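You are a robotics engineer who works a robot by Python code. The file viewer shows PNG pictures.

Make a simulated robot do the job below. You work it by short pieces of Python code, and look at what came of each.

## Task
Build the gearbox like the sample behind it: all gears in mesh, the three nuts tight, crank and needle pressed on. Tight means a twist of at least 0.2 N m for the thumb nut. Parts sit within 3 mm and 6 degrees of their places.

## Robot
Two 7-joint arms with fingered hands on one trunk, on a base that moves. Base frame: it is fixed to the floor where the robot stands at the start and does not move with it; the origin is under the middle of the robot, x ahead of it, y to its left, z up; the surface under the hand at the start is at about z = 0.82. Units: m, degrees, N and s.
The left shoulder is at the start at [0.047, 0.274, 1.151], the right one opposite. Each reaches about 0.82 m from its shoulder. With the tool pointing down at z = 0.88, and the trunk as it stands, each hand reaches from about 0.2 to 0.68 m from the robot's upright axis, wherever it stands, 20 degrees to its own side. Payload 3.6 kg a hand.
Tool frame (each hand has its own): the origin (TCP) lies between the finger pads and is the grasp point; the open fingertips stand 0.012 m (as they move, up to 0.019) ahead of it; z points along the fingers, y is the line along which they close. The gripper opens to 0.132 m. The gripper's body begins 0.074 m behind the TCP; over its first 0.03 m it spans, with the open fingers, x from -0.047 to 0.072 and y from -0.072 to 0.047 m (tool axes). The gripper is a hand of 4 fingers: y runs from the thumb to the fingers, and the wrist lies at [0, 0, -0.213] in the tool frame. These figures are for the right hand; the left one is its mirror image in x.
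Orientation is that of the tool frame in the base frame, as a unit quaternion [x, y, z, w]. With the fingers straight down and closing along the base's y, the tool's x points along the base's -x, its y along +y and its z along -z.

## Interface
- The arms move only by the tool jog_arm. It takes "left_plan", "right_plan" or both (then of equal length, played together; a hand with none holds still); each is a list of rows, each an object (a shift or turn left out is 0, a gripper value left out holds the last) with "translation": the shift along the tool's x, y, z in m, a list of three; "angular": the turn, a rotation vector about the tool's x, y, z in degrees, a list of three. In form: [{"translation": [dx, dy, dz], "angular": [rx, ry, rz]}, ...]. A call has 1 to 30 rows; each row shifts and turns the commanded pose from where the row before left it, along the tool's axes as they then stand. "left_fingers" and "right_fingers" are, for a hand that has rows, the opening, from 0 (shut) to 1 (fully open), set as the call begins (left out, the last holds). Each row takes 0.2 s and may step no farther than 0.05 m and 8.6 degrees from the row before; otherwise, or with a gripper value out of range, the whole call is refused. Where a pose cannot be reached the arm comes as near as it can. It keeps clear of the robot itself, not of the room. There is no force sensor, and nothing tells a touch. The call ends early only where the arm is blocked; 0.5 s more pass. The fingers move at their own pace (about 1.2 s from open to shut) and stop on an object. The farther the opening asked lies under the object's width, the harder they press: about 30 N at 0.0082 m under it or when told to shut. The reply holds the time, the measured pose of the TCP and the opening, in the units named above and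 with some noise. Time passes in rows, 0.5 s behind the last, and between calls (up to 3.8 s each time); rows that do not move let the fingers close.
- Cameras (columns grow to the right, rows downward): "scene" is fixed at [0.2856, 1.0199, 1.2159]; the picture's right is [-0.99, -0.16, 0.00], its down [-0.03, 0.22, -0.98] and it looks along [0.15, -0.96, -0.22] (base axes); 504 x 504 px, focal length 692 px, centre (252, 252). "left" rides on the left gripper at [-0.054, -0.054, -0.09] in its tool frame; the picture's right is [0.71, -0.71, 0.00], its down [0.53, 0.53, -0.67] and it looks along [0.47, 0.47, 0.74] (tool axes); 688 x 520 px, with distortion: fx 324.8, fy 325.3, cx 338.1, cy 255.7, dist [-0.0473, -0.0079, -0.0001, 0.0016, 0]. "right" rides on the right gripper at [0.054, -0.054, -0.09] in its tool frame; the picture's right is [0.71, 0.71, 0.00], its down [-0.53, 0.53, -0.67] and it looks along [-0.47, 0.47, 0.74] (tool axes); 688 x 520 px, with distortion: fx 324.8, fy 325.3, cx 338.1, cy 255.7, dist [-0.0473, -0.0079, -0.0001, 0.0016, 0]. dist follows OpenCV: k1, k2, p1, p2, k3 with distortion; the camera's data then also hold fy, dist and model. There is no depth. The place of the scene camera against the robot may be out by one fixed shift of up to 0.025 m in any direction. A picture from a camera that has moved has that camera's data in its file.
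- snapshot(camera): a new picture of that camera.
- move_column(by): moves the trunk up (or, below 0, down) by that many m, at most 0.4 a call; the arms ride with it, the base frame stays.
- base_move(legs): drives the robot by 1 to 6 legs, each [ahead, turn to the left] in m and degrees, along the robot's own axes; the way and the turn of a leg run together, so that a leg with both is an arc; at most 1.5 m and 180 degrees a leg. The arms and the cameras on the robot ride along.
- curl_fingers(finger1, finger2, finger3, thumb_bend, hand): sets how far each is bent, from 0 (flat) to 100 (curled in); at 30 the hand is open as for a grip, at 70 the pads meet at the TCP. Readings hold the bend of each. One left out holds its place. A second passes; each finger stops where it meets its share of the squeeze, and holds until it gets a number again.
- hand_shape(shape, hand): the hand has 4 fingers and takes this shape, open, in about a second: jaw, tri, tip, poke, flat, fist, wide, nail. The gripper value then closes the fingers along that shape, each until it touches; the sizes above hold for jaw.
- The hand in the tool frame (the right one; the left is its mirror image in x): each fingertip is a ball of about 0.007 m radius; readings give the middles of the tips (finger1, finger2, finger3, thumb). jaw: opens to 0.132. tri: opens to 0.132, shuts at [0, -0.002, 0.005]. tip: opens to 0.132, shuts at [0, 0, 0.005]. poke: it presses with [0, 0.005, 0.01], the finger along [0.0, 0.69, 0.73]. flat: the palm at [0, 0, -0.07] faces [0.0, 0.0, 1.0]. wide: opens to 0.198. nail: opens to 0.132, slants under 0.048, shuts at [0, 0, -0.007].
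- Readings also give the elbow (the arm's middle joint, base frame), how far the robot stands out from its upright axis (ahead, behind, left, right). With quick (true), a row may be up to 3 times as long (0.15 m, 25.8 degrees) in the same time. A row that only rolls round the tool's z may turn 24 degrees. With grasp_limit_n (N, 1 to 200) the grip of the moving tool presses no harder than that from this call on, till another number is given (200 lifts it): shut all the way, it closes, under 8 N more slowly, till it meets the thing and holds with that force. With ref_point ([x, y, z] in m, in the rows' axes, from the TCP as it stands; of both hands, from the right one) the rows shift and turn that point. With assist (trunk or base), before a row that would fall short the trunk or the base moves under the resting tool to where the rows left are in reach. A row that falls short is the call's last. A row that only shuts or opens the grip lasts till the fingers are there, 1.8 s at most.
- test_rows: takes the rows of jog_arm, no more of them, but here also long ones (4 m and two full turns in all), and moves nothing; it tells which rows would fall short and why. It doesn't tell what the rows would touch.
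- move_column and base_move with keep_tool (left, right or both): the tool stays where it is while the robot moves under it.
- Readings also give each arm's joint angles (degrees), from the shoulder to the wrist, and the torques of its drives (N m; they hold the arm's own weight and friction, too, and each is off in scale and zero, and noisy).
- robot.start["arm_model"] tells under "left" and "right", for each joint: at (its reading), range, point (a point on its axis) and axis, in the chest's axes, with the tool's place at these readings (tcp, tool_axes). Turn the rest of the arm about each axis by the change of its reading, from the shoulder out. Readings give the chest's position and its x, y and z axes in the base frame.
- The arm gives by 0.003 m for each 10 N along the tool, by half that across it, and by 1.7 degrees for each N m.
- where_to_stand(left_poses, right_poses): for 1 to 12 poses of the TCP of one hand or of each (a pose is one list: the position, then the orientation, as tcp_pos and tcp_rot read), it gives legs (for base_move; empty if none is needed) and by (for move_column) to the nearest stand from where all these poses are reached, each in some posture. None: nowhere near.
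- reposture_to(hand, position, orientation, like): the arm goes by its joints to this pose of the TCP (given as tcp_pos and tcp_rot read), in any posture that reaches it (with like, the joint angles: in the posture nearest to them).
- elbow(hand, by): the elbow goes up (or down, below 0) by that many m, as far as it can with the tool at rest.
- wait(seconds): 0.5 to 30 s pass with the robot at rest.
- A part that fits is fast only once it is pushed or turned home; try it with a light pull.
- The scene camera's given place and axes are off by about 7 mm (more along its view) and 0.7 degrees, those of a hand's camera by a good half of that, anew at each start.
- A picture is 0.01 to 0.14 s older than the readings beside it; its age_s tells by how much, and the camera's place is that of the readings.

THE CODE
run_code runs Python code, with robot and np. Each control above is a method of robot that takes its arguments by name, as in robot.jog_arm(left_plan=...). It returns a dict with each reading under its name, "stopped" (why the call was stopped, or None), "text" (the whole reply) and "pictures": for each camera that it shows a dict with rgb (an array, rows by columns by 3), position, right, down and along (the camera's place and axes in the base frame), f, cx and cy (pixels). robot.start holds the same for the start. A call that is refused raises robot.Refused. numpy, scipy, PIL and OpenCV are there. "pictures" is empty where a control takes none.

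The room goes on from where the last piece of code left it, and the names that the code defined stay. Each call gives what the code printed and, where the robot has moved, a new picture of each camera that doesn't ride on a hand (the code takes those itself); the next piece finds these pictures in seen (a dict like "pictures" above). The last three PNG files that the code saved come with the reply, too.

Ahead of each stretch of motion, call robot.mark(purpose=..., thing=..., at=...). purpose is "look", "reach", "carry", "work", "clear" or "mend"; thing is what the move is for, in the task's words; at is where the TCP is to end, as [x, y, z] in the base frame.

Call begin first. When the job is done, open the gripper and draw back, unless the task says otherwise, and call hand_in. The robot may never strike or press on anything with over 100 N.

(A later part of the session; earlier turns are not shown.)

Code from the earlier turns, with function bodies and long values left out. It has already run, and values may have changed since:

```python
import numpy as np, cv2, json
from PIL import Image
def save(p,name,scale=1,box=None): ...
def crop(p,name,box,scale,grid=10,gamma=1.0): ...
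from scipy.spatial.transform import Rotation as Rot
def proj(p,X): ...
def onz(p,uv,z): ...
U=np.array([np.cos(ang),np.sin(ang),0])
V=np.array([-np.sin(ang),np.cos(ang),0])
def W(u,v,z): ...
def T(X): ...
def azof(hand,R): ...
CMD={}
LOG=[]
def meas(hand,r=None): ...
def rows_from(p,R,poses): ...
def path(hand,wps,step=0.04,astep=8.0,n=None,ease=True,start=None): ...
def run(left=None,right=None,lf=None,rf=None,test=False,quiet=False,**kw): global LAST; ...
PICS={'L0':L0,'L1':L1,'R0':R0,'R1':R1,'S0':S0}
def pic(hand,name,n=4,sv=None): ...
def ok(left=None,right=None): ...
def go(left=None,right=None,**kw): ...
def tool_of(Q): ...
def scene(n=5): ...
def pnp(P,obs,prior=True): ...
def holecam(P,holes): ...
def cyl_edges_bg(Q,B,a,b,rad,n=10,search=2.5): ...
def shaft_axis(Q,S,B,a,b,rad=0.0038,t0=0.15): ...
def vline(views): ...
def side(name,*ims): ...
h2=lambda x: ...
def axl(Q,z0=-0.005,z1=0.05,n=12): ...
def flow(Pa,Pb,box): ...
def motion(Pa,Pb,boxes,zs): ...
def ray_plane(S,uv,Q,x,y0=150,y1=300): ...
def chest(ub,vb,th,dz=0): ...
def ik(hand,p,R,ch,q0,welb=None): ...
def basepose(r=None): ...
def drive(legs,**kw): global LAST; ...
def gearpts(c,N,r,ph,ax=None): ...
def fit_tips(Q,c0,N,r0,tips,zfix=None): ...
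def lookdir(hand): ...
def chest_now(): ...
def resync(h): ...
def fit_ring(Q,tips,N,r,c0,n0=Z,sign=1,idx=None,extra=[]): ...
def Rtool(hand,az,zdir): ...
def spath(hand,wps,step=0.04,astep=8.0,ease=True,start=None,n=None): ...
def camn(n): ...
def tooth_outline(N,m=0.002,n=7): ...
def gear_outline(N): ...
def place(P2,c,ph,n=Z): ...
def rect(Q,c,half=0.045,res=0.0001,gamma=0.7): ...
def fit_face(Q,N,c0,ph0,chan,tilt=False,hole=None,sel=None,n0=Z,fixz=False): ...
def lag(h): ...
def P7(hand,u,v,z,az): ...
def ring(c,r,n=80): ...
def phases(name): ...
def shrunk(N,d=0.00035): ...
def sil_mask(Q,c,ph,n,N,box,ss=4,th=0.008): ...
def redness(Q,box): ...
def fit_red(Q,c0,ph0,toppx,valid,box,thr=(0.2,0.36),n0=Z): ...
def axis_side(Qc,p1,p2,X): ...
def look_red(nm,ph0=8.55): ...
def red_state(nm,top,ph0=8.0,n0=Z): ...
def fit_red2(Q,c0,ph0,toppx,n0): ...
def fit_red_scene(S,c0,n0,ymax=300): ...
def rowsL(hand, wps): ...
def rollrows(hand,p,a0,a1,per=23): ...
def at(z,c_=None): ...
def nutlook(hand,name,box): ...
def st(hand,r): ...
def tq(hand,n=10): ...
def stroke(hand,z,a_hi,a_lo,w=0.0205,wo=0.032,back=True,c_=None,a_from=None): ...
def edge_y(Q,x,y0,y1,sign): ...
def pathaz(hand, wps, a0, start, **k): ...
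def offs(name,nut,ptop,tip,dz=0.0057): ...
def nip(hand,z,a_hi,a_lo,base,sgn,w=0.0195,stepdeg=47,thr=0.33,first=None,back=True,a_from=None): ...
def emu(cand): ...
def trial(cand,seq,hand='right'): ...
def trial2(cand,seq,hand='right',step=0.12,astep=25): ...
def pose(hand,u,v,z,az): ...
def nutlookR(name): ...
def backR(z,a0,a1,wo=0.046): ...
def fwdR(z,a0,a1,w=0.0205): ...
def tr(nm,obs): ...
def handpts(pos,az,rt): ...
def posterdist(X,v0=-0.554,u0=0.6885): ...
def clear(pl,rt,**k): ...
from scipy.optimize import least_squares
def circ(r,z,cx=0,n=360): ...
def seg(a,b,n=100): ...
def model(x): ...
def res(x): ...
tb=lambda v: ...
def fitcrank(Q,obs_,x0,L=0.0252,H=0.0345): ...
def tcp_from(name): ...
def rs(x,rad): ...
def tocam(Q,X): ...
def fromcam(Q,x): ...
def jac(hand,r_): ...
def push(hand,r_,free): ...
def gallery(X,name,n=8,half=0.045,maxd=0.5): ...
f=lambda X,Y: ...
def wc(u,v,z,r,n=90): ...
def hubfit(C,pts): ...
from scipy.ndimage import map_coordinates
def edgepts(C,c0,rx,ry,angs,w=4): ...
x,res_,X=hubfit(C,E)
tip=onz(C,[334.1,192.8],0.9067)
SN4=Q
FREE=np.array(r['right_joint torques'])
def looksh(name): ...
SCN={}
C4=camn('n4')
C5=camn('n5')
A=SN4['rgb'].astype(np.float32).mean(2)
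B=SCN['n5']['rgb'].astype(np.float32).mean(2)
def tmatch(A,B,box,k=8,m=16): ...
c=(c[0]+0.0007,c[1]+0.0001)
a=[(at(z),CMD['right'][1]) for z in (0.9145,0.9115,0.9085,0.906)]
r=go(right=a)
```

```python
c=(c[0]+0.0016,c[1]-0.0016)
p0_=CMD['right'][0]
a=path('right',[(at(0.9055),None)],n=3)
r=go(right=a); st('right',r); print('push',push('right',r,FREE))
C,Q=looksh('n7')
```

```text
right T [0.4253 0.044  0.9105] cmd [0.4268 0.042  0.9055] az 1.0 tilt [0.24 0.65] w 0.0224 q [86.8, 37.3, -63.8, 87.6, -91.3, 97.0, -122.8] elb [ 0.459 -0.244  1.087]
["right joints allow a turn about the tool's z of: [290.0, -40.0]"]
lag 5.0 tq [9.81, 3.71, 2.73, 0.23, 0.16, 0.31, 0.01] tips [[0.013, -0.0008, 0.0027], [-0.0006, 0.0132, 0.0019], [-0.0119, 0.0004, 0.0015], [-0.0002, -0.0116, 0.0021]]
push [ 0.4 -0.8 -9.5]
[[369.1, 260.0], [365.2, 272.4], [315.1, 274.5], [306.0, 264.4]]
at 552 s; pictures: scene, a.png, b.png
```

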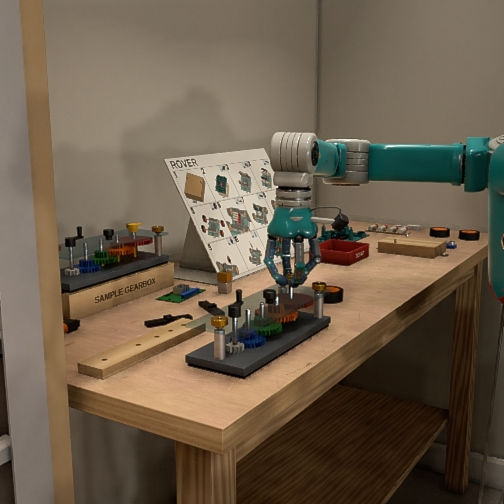

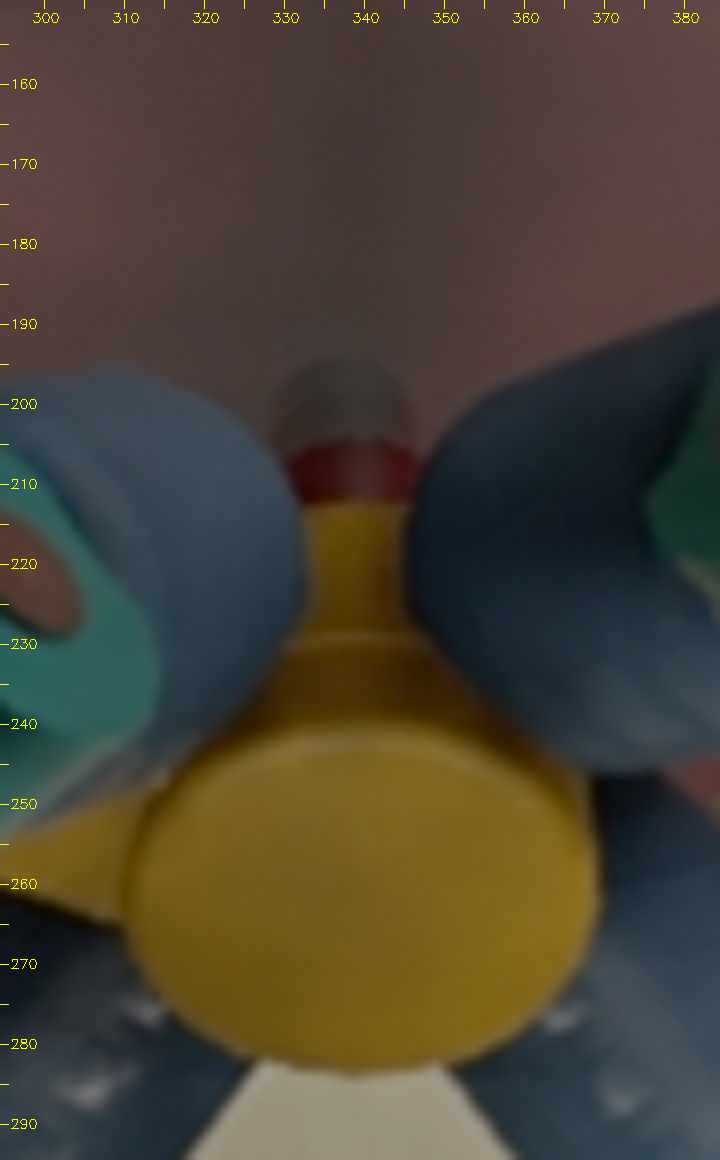

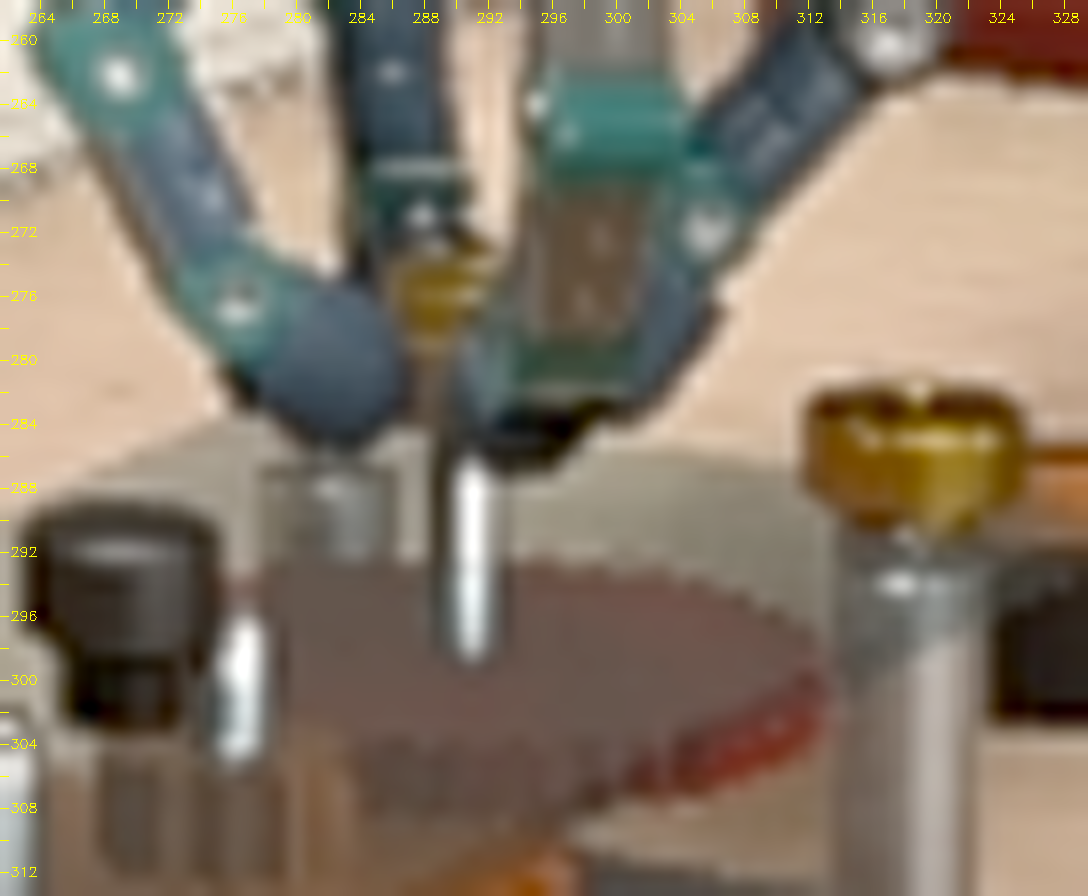

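```python
C6=camn('n6'); C7=camn('n7')
def hub_edges(C,c0):
    E=edgepts(C,c0,29.5,22.3,[0,10,20,30,40,50,130,140,150,160]); return E
for nm,Cc,foot,top,bot in (('n4',C4,[334,158.8],238.6,282.3),('n5',C5,[337.3,187.8],238.6,282.3),('n6',C6,[335.7,194.6],240.0,284.0),('n7',C7,[337.6,194.0],240.0,284.0)):
    Cc=dict(Cc); Cc['r']=PICS[nm]['r']
    cx=337.6 if nm in('n4','n5') else 339.4
    E=np.r_[hub_edges(Cc,(cx,(top+bot)/2-0.3)),[[cx,top],[cx,bot]]]
    x_,rs_,X=hubfit(Cc,E); R_=meas('right',Cc['r'])[1]
    ft=T(onz(Cc,foot,0.882))+[0.0039,0,0]; hb=T(X+R_.apply([0,0,0.016]))
    print(nm,'shaft',ft,'hub bottom',hb,'off',((hb-ft)*1e3)[:2].round(1),np.abs(rs_).max(),x_*1e3)
for i,(a_,r_) in enumerate(LOG[-22:]):
    if 'right_plan' in a_: print(i,r_['t'],T(np.array(r_['right_tcp_pos'])),np.round(np.sum([w['translation'] for w in a_['right_plan']],0)*1e3,1),r_['right_joint torques'][:4],r_['right_grip_width'])
B7=SCN['n7']['rgb'].astype(np.float32).mean(2); B6=SCN['n6']['rgb'].astype(np.float32).mean(2)
print(tmatch(B,B6,(276,268,303,279)),tmatch(B,B7,(276,268,303,279)))
```

```text
n4 shaft [0.427  0.0433 0.882 ] hub bottom [0.431  0.0449 0.9295] off [4.  1.6] 0.2 [-1.1803  0.046  -9.7279]
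n5 shaft [0.4273 0.0438 0.882 ] hub bottom [0.4262 0.0439 0.9111] off [-1.1  0.1] 0.16 [ -0.3049  -0.5776 -10.3868]
n6 shaft [0.427  0.0442 0.882 ] hub bottom [0.4261 0.0453 0.9055] off [-0.9  1.1] 0.1 [ -0.2828   0.0883 -11.1569]
n7 shaft [0.4258 0.0436 0.882 ] hub bottom [0.4259 0.044  0.9045] off [0.  0.3] 0.09 [ -0.4781   0.3347 -10.01  ]
0 513.3 [ 0.6874 -0.582   0.8369] [0.  0.  0.8] [3.02, 11.4, 3.55, -3.06] 0.0176
1 514.2 [ 0.6896 -0.5835  0.8363] [-0.5 -1.3  4.2] [1.36, 9.76, 2.08, -2.77] 0.0177
2 515.9 [ 0.694  -0.5859  0.8325] [-3.4 -4.   0.8] [2.63, 10.84, 3.52, -2.65] 0.0184
3 516.5 [ 0.6946 -0.5867  0.8319] [-1.4 -1.5  0.4] [2.74, 10.37, 3.43, -3.38] 0.0185
4 517.5 [ 0.6966 -0.5867  0.8315] [ 0.9  0.4 -0.3] [3.19, 12.12, 3.63, -2.72] 0.0194
5 522.8 [0.4348 0.2225 0.936 ] [-653.8  297.1 -101.9] [14.69, 4.18, 5.65, 0.19] 0.0193
6 524.1 [0.4295 0.2223 0.9164] [-1.9  2.8 19.6] [14.57, 5.02, 5.32, 0.35] 0.0193
7 525.6 [0.4298 0.2207 0.9096] [2.3 0.3 6.9] [13.21, 4.86, 4.68, 0.21] 0.0191
8 527.1 [0.4283 0.2203 0.901 ] [ 0.4 -0.2  9. ] [13.16, 4.34, 4.4, -0.7] 0.0191
9 528.2 [0.4283 0.22   0.9005] [ 0.2 -0.1  5. ] [10.46, 4.33, 2.36, -0.46] 0.0192
10 529.3 [0.4293 0.2213 0.9003] [ 0.2 -0.1  5. ] [7.79, 2.38, 0.34, -0.53] 0.0193
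11 530.8 [0.4293 0.2193 0.9043] [ -0.6   0.2 -13.5] [14.94, 5.91, 5.6, -0.51] 0.019
12 532.2 [0.4285 0.2208 0.8977] [ 0.9 -0.3 18.5] [4.58, 1.57, -1.73, -0.28] 0.0188
13 533.1 [0.4297 0.2213 0.9002] [ -0.7   0.3 -14. ] [13.32, 4.7, 4.22, -0.79] 0.0195
14 535.9 [0.4295 0.2197 0.9515] [ -1.5   0.6 -52.5] [14.02, 5.19, 5.25, 0.12] 0.0454
15 539.0 [ 0.5209 -0.2575  0.8984] [305.1 352.8  52. ] [4.02, 6.23, 4.15, -0.79] 0.0454
16 541.9 [ 0.4269 -0.3255  0.8336] [ 5.8 -2.7 65.5] [4.25, 7.11, 4.13, 0.51] 0.0454
17 543.2 [ 0.4267 -0.3254  0.8332] [0. 0. 0.] [4.62, 7.42, 4.61, -0.32] 0.0217
18 547.7 [0.4301 0.0456 0.9358] [ 259.7 -118.8 -101.5] [14.39, 3.7, 5.75, -0.19] 0.022
19 549.4 [0.4264 0.0445 0.9167] [ 1.4 -3.5 19.5] [14.2, 4.46, 5.77, 0.56] 0.022
20 550.6 [0.4258 0.0454 0.9103] [-0.4  0.6 10.5] [11.07, 2.32, 3.08, 0.11] 0.0224
21 551.7 [0.4253 0.044  0.9105] [-2.3  0.   0.5] [9.81, 3.71, 2.73, 0.23] 0.0224
(0.125, 3.75, 0.93) (0.125, 3.375, 0.93)
at 552 s; pictures: none, as the robot has not moved
```

```python
def match_warp(Ca,Cb,X,half=0.008,n=41,srch=0.004):
    # ortho patches on the horizontal plane through X, returns the offset (du,dv) of b against a
    u,v,z=X; k=half*2/(n-1); m=int(srch/k)
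    def patch(Cc,N):
        g=(np.arange(N)-(N-1)/2)*k; UU,VV=np.meshgrid(g,g,indexing='ij')
        Pw=W(u,v,z)+UU.reshape(-1,1)*U+VV.reshape(-1,1)*V; uv=proj(Cc,Pw)
        return np.stack([map_coordinates(Cc['rgb'][...,i].astype(np.float32),[uv[:,1],uv[:,0]],order=1).reshape(N,N) for i in range(3)],2).astype(np.float32)
    s=cv2.matchTemplate(patch(Cb,n+2*m),patch(Ca,n),cv2.TM_CCOEFF_NORMED); i,j=np.unravel_index(s.argmax(),s.shape)
    sub=lambda a,b,c: 0.5*(a-c)/(a-2*b+c)
    try: d=np.array([i+sub(*s[i-1:i+2,j])-m,j+sub(*s[i,j-1:j+2])-m])*k
    except Exception: return None,0
    return d,s.max()
feats=[((235,101),0.905,0.013),((335,80),0.882,0.008),((385,105),0.882,0.007),((262,140),0.882,0.005),((440,85),0.870,0.008),((520,92),0.86,0.007),((197,48),0.890,0.006),((230,33),0.84,0.006),((325,310),0.828,0.02),((590,299),0.835,0.012),((625,184),0.899,0.005),((546,181),0.899,0.005),((300,372),0.825,0.02)]
def relmotion(Ca,Cb):
    obs=[]
    for uv,z,h in feats:
        X=T(onz(Ca,uv,z)); d,sc=match_warp(Ca,Cb,X,half=h)
        if d is not None and sc>0.8: obs.append((W(*X),proj(Cb,W(X[0]+d[0],X[1]+d[1],z))[0])); print(uv,(d*1e3).round(2),round(float(sc),2))
    def cam(x):
        Q2=dict(Cb); Rr=Rot.from_rotvec(x[3:]); Q2['position']=Cb['position']+x[:3]
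        for k_ in ('right','down','along'): Q2[k_]=Rr.apply(Cb[k_])
        return Q2
    s=least_squares(lambda x: np.r_[np.concatenate([proj(cam(x),X)[0]-uv for X,uv in obs]),x[3:]*60],np.zeros(6),x_scale=1e-3,loss='soft_l1',f_scale=0.5)
    print('dcam',(T(s.x[:3])*1e3).round(2),np.degrees(s.x[3:]).round(2),s.fun.round(1)); return cam(s.x)
C7b=relmotion(C4,C7)
Cc=dict(C7); Cc['r']=PICS['n7']['r']
E=np.r_[hub_edges(Cc,(339.4,261.7)),[[339.4,240],[339.4,284]]]
x_,rs_,X=hubfit(Cc,E); X7=fromcam(C7b,tocam(C7,X)); print('hub top n7 in n4 frame',T(X7),'tip',T(tip))
m4=meas('right',PICS['n4']['r'])[0]; m7=fromcam(C7b,tocam(C7,meas('right')[0])); print(T(m7-m4)*1e3,np.diff(proj(SN4,[m4,m7]),axis=0))
```

```text
(235, 101) [-0.92  0.79] 0.86
(335, 80) [-1.29  0.23] 0.88
(385, 105) [-0.8   0.03] 0.91
(262, 140) [ 3.73 -2.2 ] 0.83
(440, 85) [-0.77  0.19] 0.95
(520, 92) [-0.68  0.09] 0.95
(197, 48) [-0.85  0.66] 0.98
(230, 33) [-0.87  0.79] 0.94
(325, 310) [0.81 0.77] 0.82
(590, 299) [0.94 1.59] 0.99
(625, 184) [-0.99 -0.57] 0.93
(546, 181) [-1.19 -0.37] 0.92
(300, 372) [1.18 0.68] 0.94
dcam [ 1.19 -0.04  1.02] [ 0.01  0.31 -0.02] [ -0.9  -0.4   0.1   1.3   0.3  -0.2   4.7 -10.4  -0.4   0.   -0.4  -0.    0.1   0.1  -0.1   1.   -0.4  -0.5  -0.   -0.4   0.6   0.    0.2   0.3  -0.3   0.1   0.    0.3  -0. ]
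hub top n7 in n4 frame [0.4266 0.0436 0.9211] tip [0.427  0.0434 0.9067]
[ -4.132   -1.8298 -24.6588] [[ 2.4391 14.1402]]
at 552 s; pictures: none, as the robot has not moved
```

```python
c=(c[0]+0.0018,c[1]+0.0002)
a=path('right',[(at(0.9055),None)],n=3)
r=go(right=a); st('right',r); print('push',push('right',r,FREE))
C,Q=looksh('n8')
B8=SCN['n8']['rgb'].astype(np.float32).mean(2); print(tmatch(B,B8,(276,268,303,279)))
```

```text
right T [0.4279 0.0435 0.9062] cmd [0.4286 0.0422 0.9055] az 0.5 tilt [0.07 0.34] w 0.0224 q [86.5, 37.1, -64.1, 87.0, -91.4, 96.8, -123.3] elb [ 0.461 -0.244  1.085]
["right joints allow a turn about the tool's z of: [290.0, -40.0]"]
lag 0.7 tq [14.69, 4.71, 5.82, -0.17, -0.24, 0.01, 0.04] tips [[0.013, -0.0008, 0.0027], [-0.0002, 0.0134, 0.0027], [-0.0125, -0.0011, 0.0037], [-0.0003, -0.0122, 0.0029]]
push [1.7 1.4 0.1]
[[368.9, 260.0], [364.4, 271.9], [315.7, 273.9], [309.6, 263.7]]
(-1.0, 5.875, 0.93)
at 553 s; pictures: scene, a.png, b.png
```

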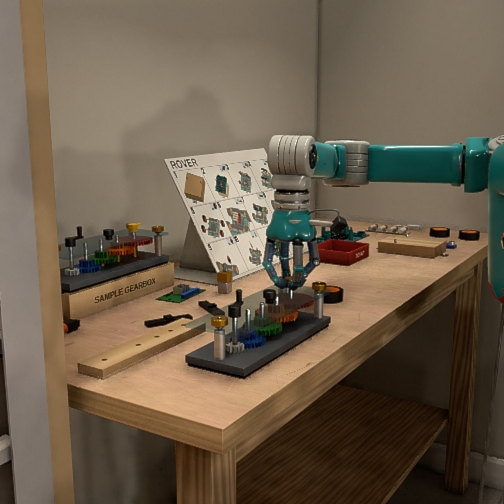

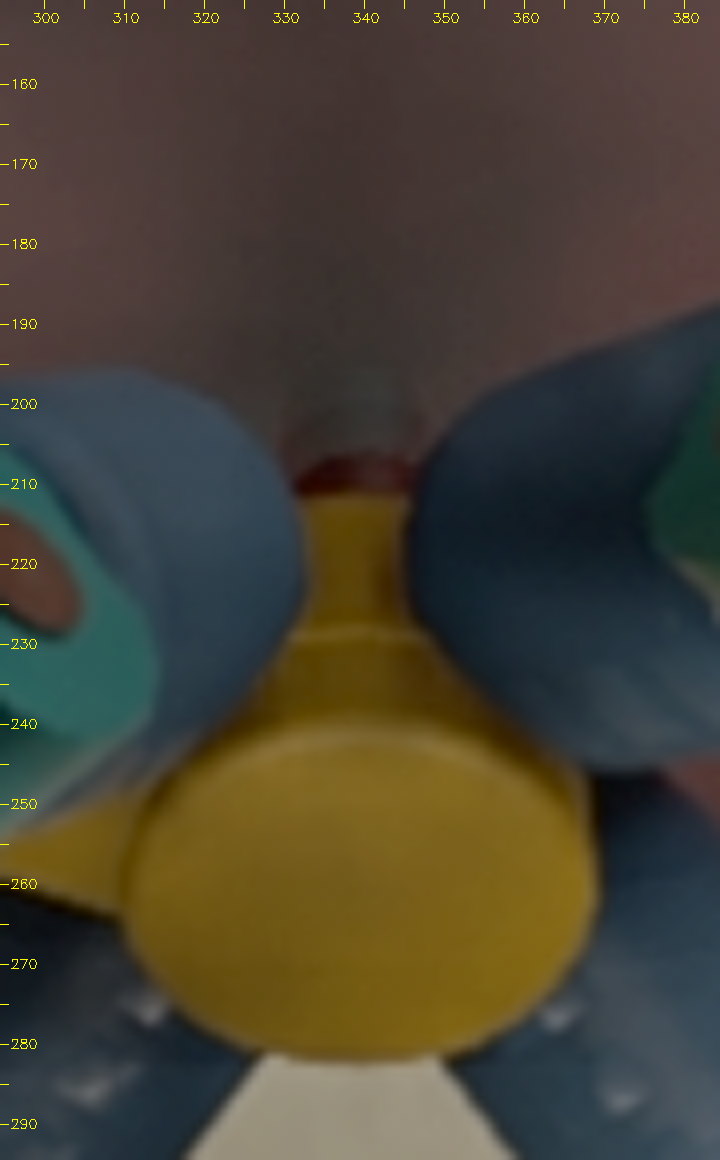

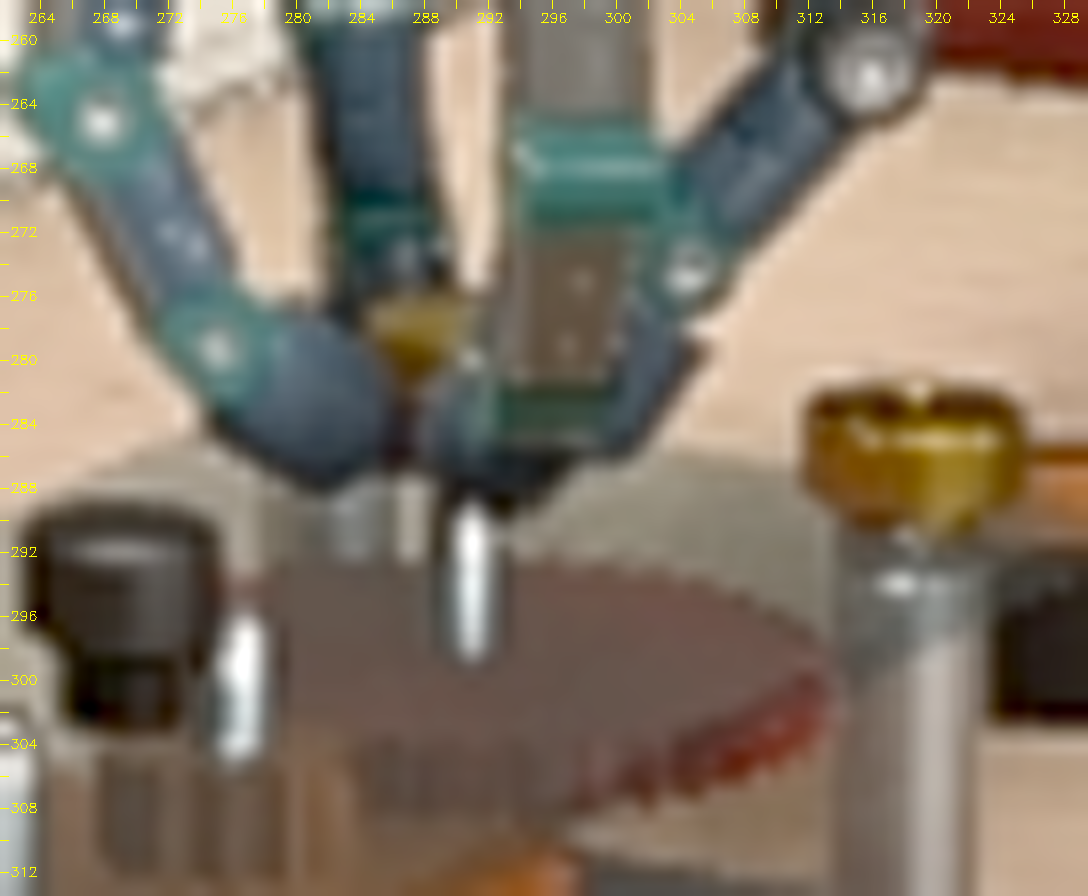

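```python
c=(c[0]-0.0003,c[1])
robot.mark(purpose='work',thing='needle',at=[float(x) for x in at(0.900)])
a=[(at(z),CMD['right'][1]) for z in (0.9025,0.8985,0.8945,0.8915,0.889)]
r=go(right=a); st('right',r); print('push',push('right',r,FREE))
C,Q=looksh('n9')
B9=SCN['n9']['rgb'].astype(np.float32).mean(2); print(tmatch(B,B9,(276,268,303,279)))
save(C,'r.png',2)
```

```text
right T [0.4283 0.0431 0.9001] cmd [0.4283 0.0422 0.889 ] az 1.2 tilt [0.15 0.79] w 0.0224 q [85.8, 37.0, -64.4, 87.3, -92.3, 96.0, -123.4] elb [ 0.459 -0.245  1.083]
["right joints allow a turn about the tool's z of: [300.0, -40.0]"]
lag 11.1 tq [6.22, 1.98, -0.48, -0.4, -0.22, -0.04, 0.03] tips [[0.013, -0.0008, 0.0027], [0.0005, 0.0133, 0.0021], [-0.0123, 0.0, 0.0026], [-0.0001, -0.0121, 0.0017]]
push [  1.3   2.5 -19.8]
[[369.5, 260.0], [365.7, 272.6], [314.5, 275.0], [305.8, 264.4]]
(-1.375, 3.375, 0.69)
at 554 s; pictures: scene, a.png, b.png, r.png
```

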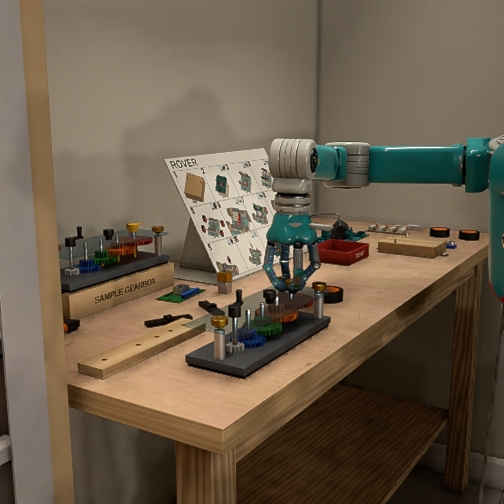

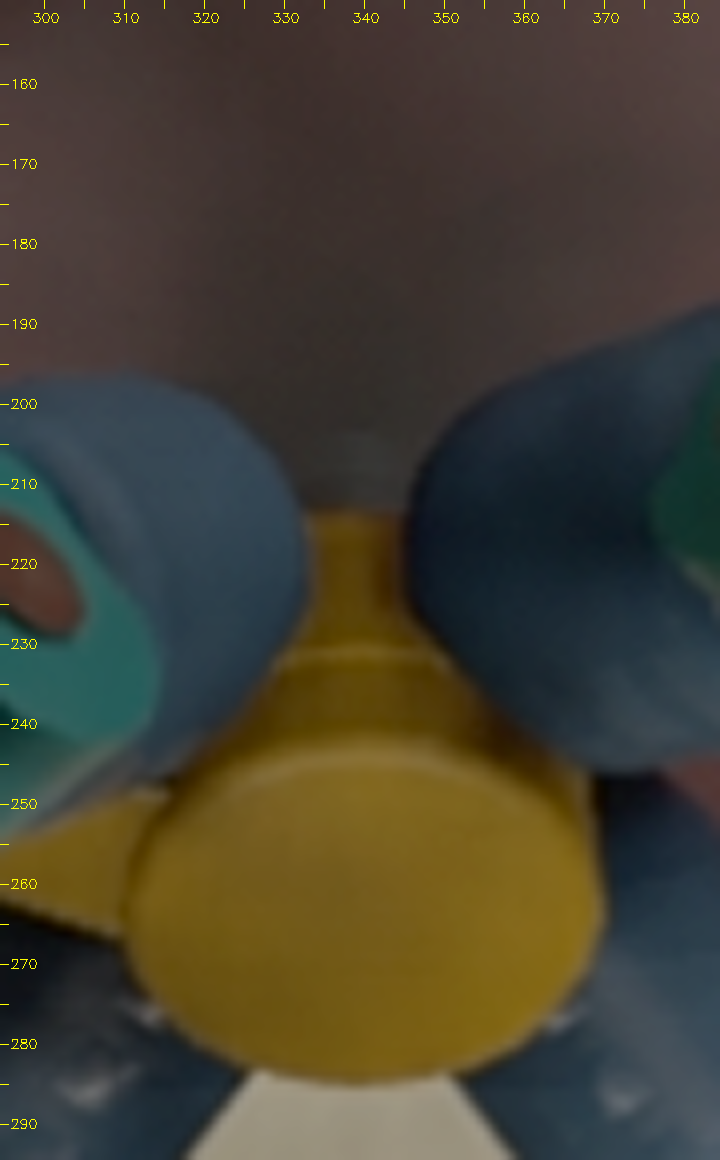

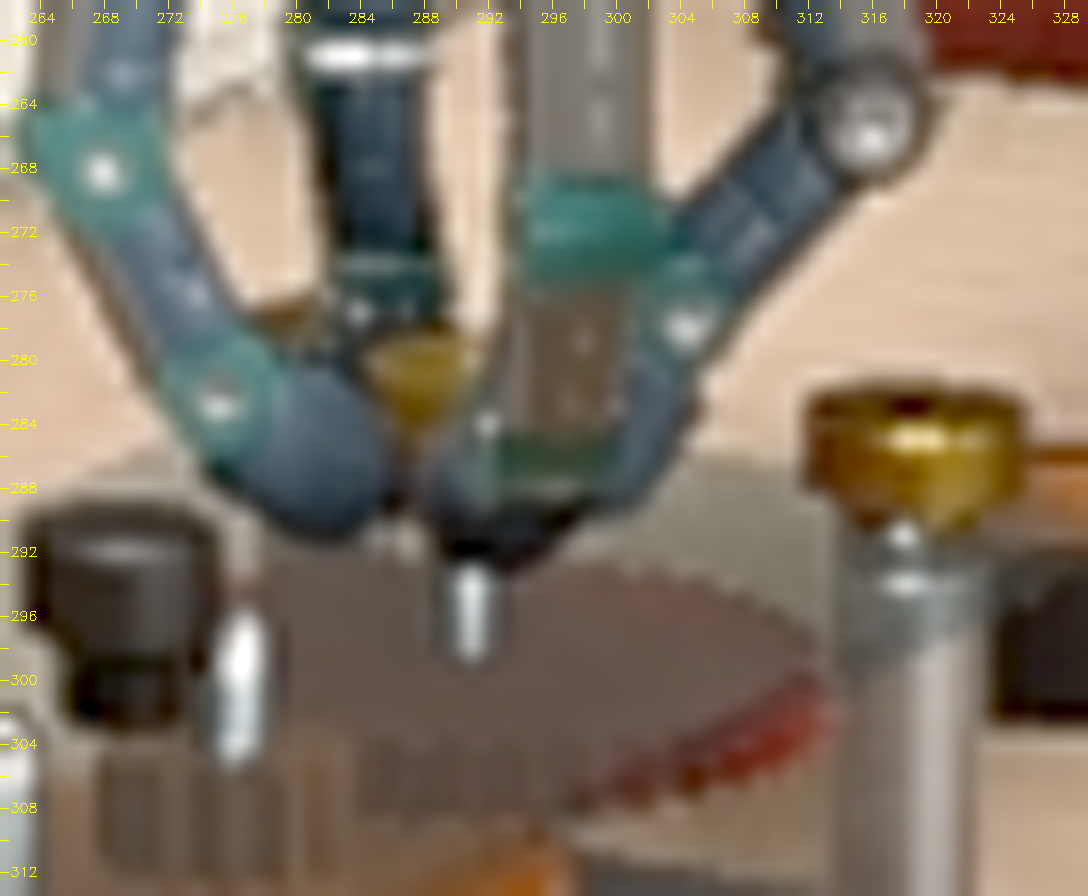

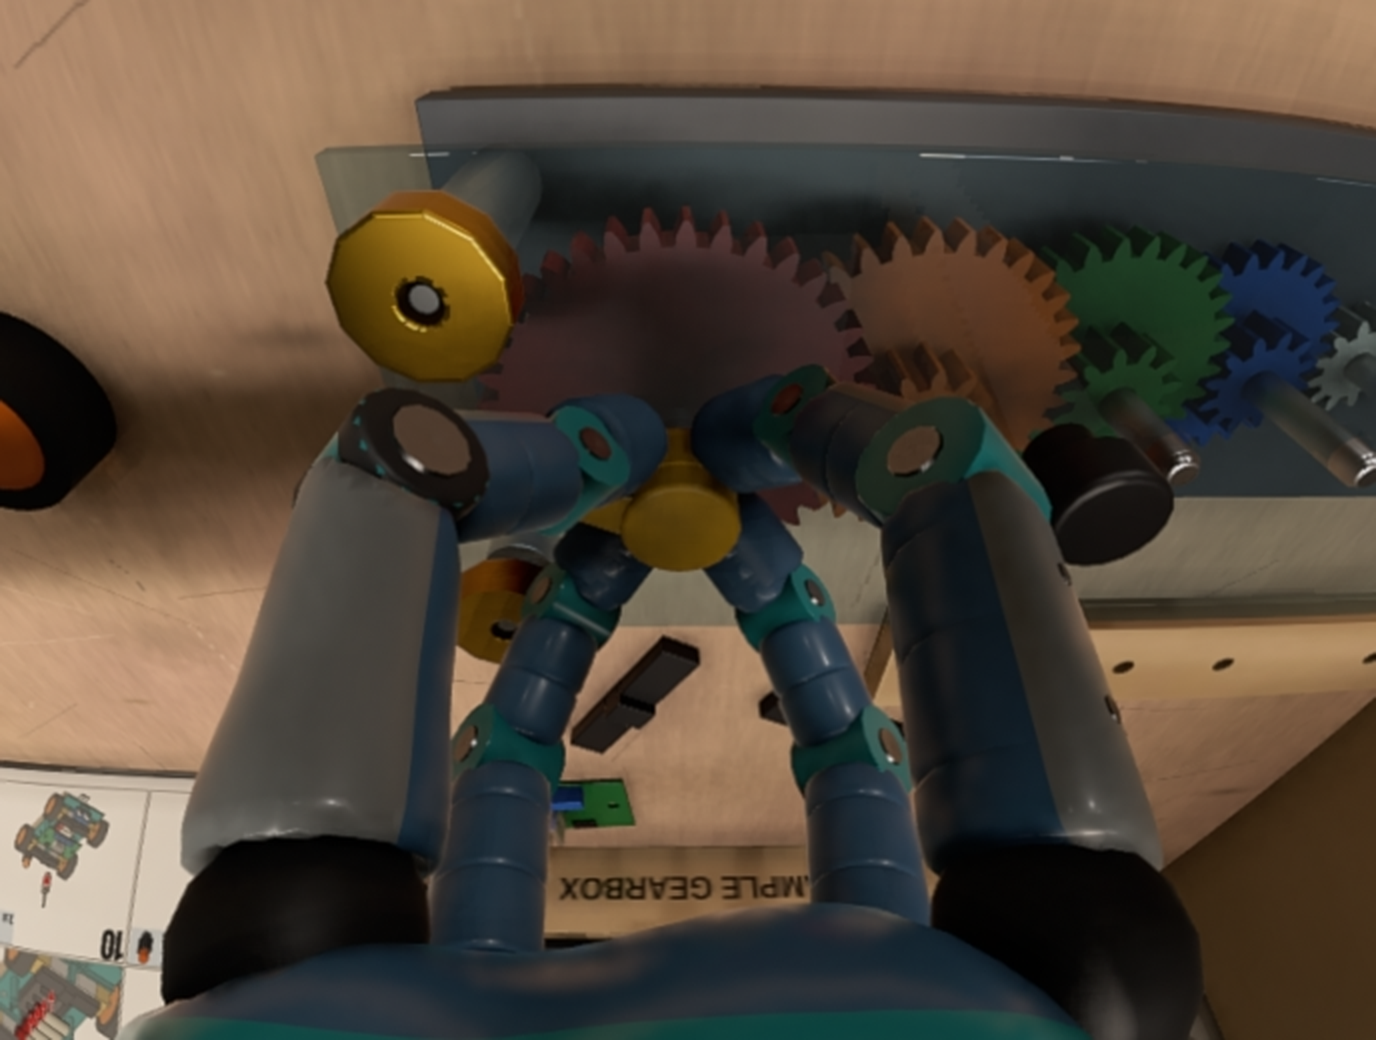

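```python
robot.mark(purpose='work',thing='needle',at=[float(x) for x in at(0.9048)])
a=[(at(z),CMD['right'][1]) for z in (0.895,0.901,0.9048)]
r=go(right=a); st('right',r); print('push',push('right',r,FREE))
C,Q=looksh('n10')
G=lambda n: SCN[n]['rgb'].astype(np.float32).mean(2)
print('red gear rim',tmatch(G('n9'),G('n10'),(298,294,313,310),m=4),'nut',tmatch(G('n9'),G('n10'),(311,281,327,296),m=4),'hand',tmatch(G('n9'),G('n10'),(272,276,303,287),m=6))
A_=np.concatenate([cv2.resize(SCN[n]['rgb'][270:322,262:330],None,fx=9,fy=9,interpolation=cv2.INTER_CUBIC) for n in ('n9','n10')],1)
Image.fromarray((255*(A_/255.)**0.6).astype(np.uint8)).save('c.png')
```

```text
right T [0.4274 0.0434 0.9024] cmd [0.4283 0.0422 0.9048] az 0.8 tilt [0.09 0.45] w 0.0224 q [86.3, 37.1, -64.3, 87.1, -91.6, 96.6, -123.3] elb [ 0.459 -0.245  1.086]
["right joints allow a turn about the tool's z of: [290.0, -40.0]"]
lag -2.4 tq [15.92, 4.9, 6.2, -1.0, -0.39, 0.39, 0.1] tips [[0.0131, -0.0007, 0.0023], [0.0002, 0.0119, 0.0025], [-0.0115, 0.0001, 0.003], [-0.0004, -0.0118, 0.0028]]
push [2.9 2.1 1.9]
[[368.7, 260.0], [364.1, 271.8], [315.6, 274.0], [309.8, 263.7]]
red gear rim (0.125, -0.75, 0.94) nut (0.0, 0.0, 0.99) hand (0.0, -1.5, 0.81)
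at 555 s; pictures: scene, a.png, b.png, c.png
```

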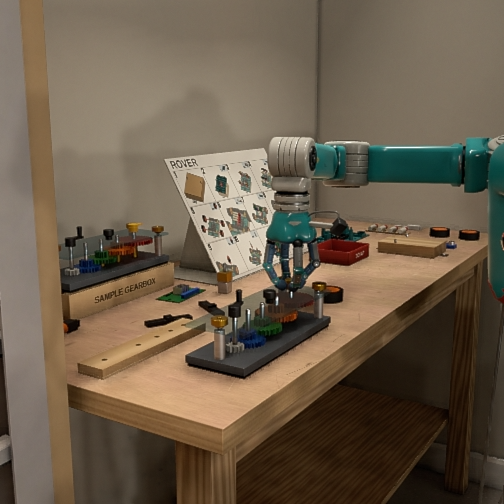

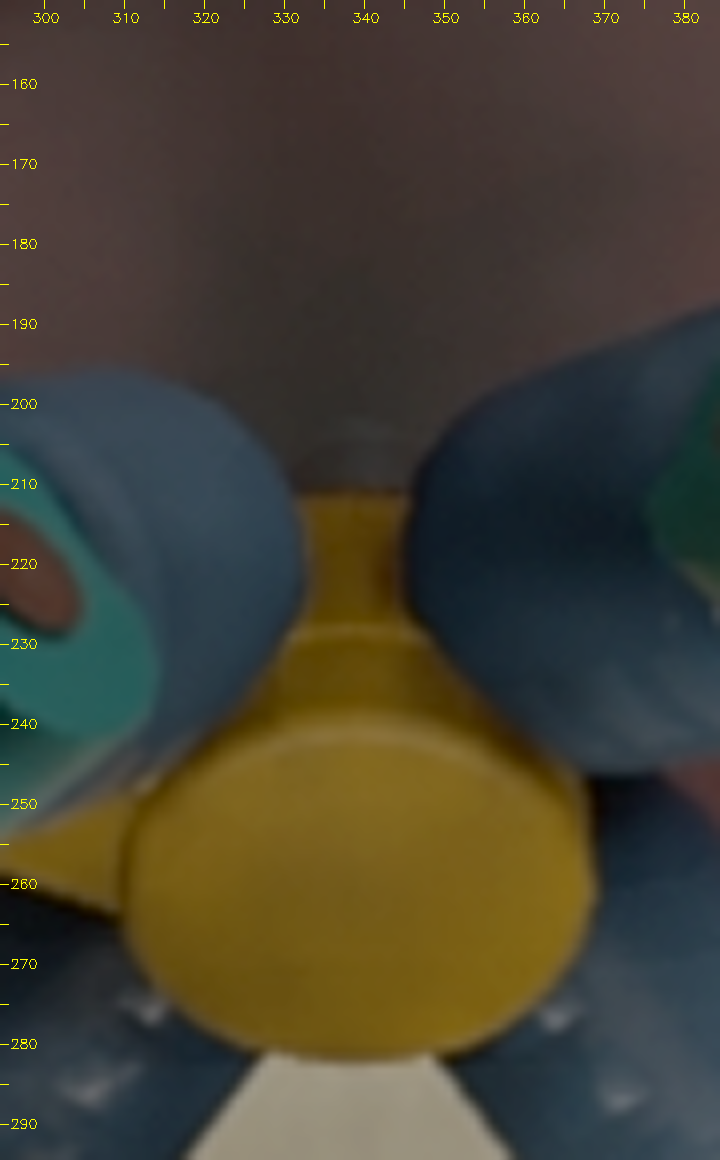

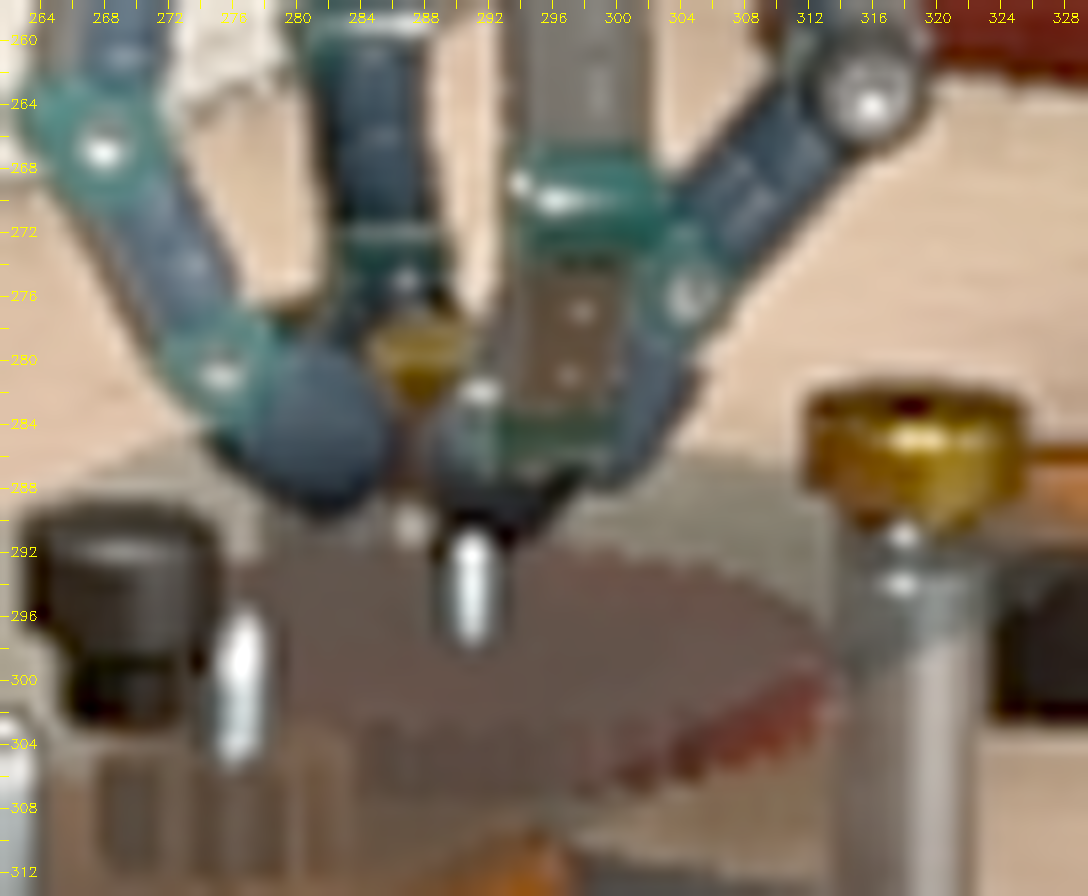

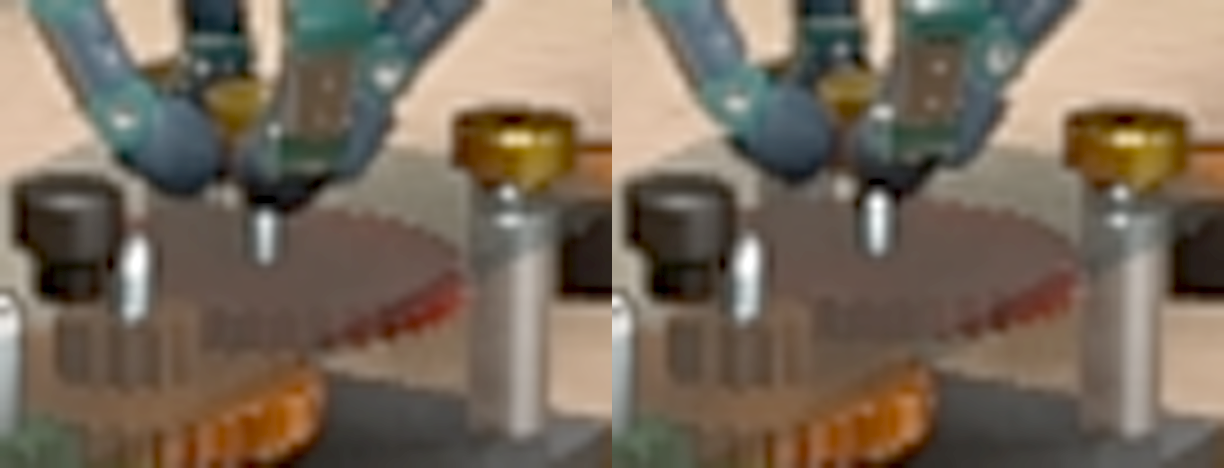

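```python
robot.mark(purpose='work',thing='needle',at=[float(x) for x in at(0.900)])
a=[(at(z),CMD['right'][1]) for z in (0.901,0.8985)]
r=go(right=a); st('right',r); print('push',push('right',r,FREE))
robot.mark(purpose='clear',thing='needle',at=[float(x) for x in at(0.905)])
a=[(at(z),CMD['right'][1]) for z in (0.9005,0.9025,0.905)]
r=go(right=a,rf=0.034/0.132); st('right',r); print('push',push('right',r,FREE))
C,Q=looksh('n11')
print('red gear rim',tmatch(G('n9'),G('n11'),(298,294,313,310),m=4),'nut',tmatch(G('n9'),G('n11'),(311,281,327,296),m=4))
crop(C,'a.png',(220,160,460,340),5,grid=10,gamma=0.7);
```

```text
right T [0.4285 0.0428 0.9016] cmd [0.4283 0.0422 0.8985] az 0.6 tilt [0.09 0.45] w 0.0224 q [86.0, 37.1, -64.4, 87.3, -91.9, 96.2, -123.3] elb [ 0.458 -0.244  1.082]
["right joints allow a turn about the tool's z of: [300.0, -40.0]"]
lag 3.1 tq [12.25, 4.73, 4.32, -0.5, -0.36, 0.32, 0.04] tips [[0.0131, -0.0007, 0.0023], [0.0002, 0.0119, 0.0025], [-0.0115, 0.0001, 0.003], [0.0, -0.0125, 0.0017]]
push [ 2.5  0.5 -4.8]
right T [0.4293 0.0414 0.9055] cmd [0.4283 0.0422 0.905 ] az 0.5 tilt [0.07 0.34] w 0.0317 q [86.4, 37.4, -64.2, 87.4, -91.5, 96.7, -123.2] elb [ 0.458 -0.248  1.086]
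["right joints allow a turn about the tool's z of: [290.0, -40.0]"]
lag 0.5 tq [14.42, 3.86, 6.06, 0.04, 0.15, 0.1, -0.02] tips [[0.0183, -0.0006, 0.0036], [-0.0003, 0.0176, 0.0033], [-0.0172, 0.0002, 0.0033], [0.0001, -0.019, 0.0033]]
push [ 0.1  1.5 -0.2]
[[369.9, 260.0], [360.7, 269.8], [316.3, 273.4], [309.3, 263.8]]
red gear rim (0.5, -0.25, 0.92) nut (0.0, 0.0, 0.99)
at 557 s; pictures: scene, b.png, a.png
```

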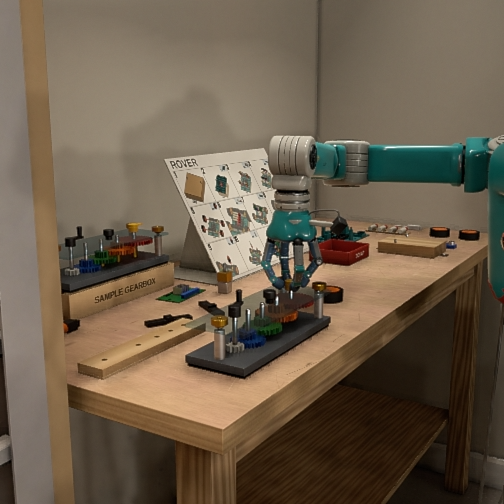

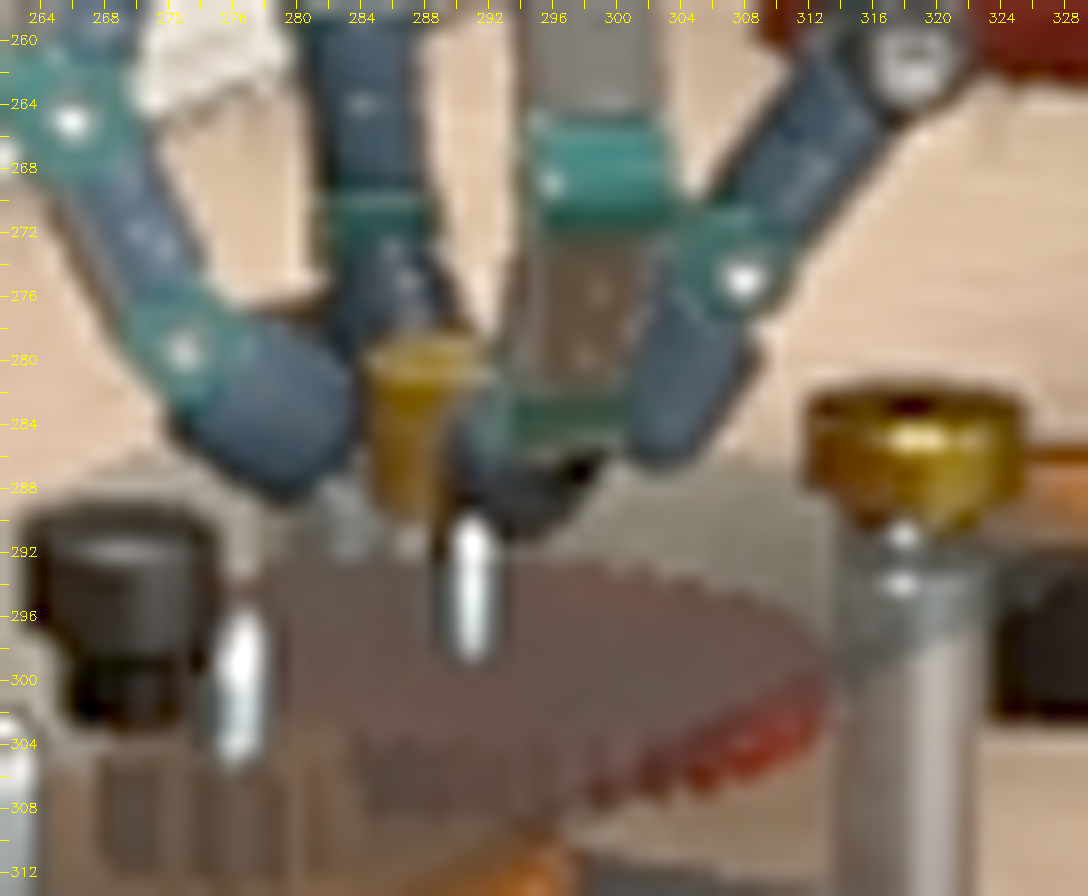

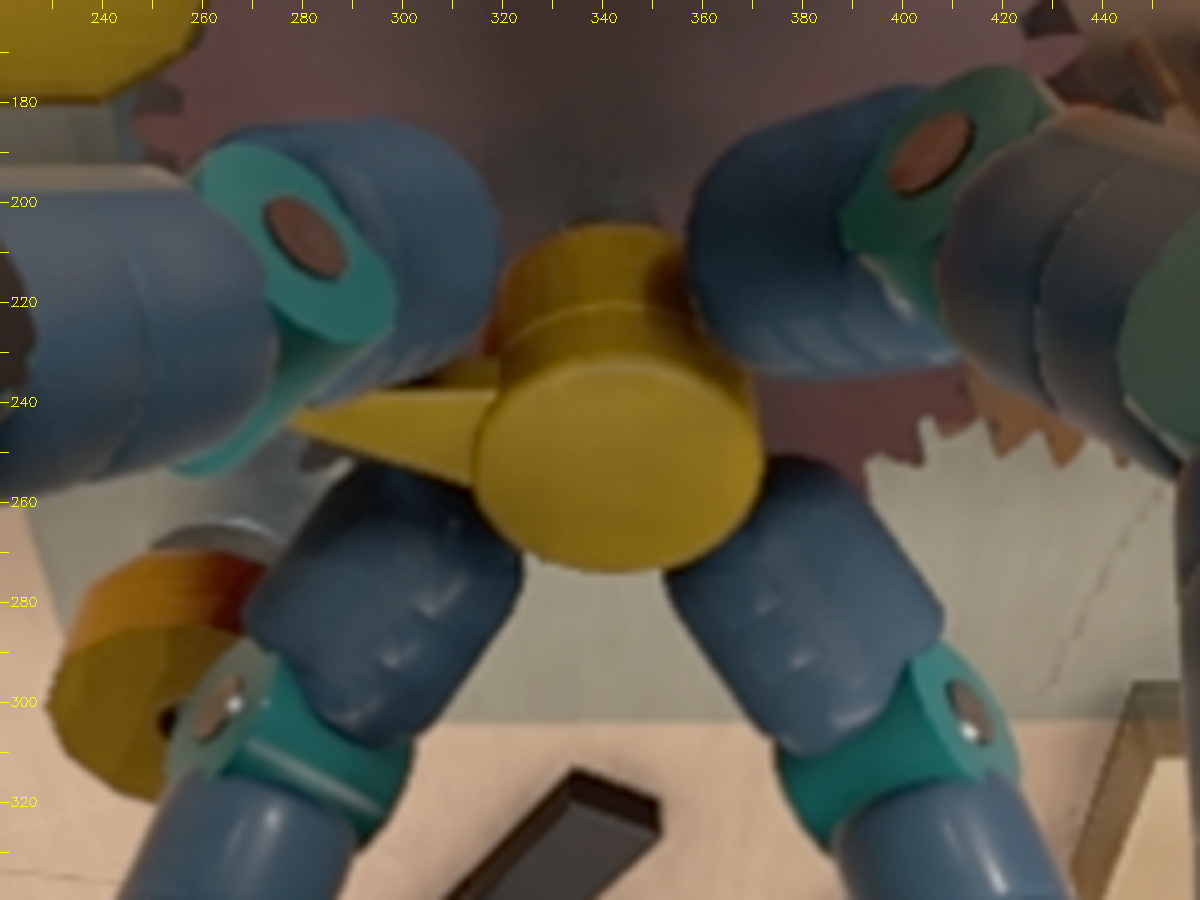

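```python
end=W(0.33,0.06,1.0)
robot.mark(purpose='clear',thing='needle',at=[float(x) for x in end])
c=(0.4275,0.0432)
a=[(at(z),CMD['right'][1]) for z in (0.911,0.922,0.938)]
b=path('right',[(W(0.415,0.045,0.965),None),(end,None)],start=a[-1],step=0.035)
assert ok(right=a+b)
r=run(right=a)
P=pic('right','n12',5)
r=run(right=b,rf=1.0)
P=pic('right','n13',6,'r.png')
Q=scene(12); SCN['end']=Q
crop(Q,'b.png',(176,260,346,385),7,grid=10,gamma=0.7)
crop(PICS['n12'],'a.png',(180,40,500,280),4,grid=20,gamma=0.7);
```

```text
right T [0.4259 0.0458 0.9386] cmd [0.4275 0.0432 0.938 ] az 0.6 tilt [0.09 0.45] w 0.0346 q [89.6, 37.4, -62.7, 85.8, -88.9, 99.5, -123.5] elb [ 0.459 -0.242  1.103]
["right joints allow a turn about the tool's z of: [290.0, -40.0]"]
right T [0.3301 0.0607 1.0007] cmd [0.33 0.06 1.  ] az 0.5 tilt [0.07 0.34] w 0.1311 q [103.0, 33.8, -66.3, 92.1, -76.6, 98.4, -108.4] elb [ 0.432 -0.209  1.163]
["right joints allow a turn about the tool's z of: [330.0, -60.0]"]
at 560 s; pictures: scene, r.png, b.png, a.png
```

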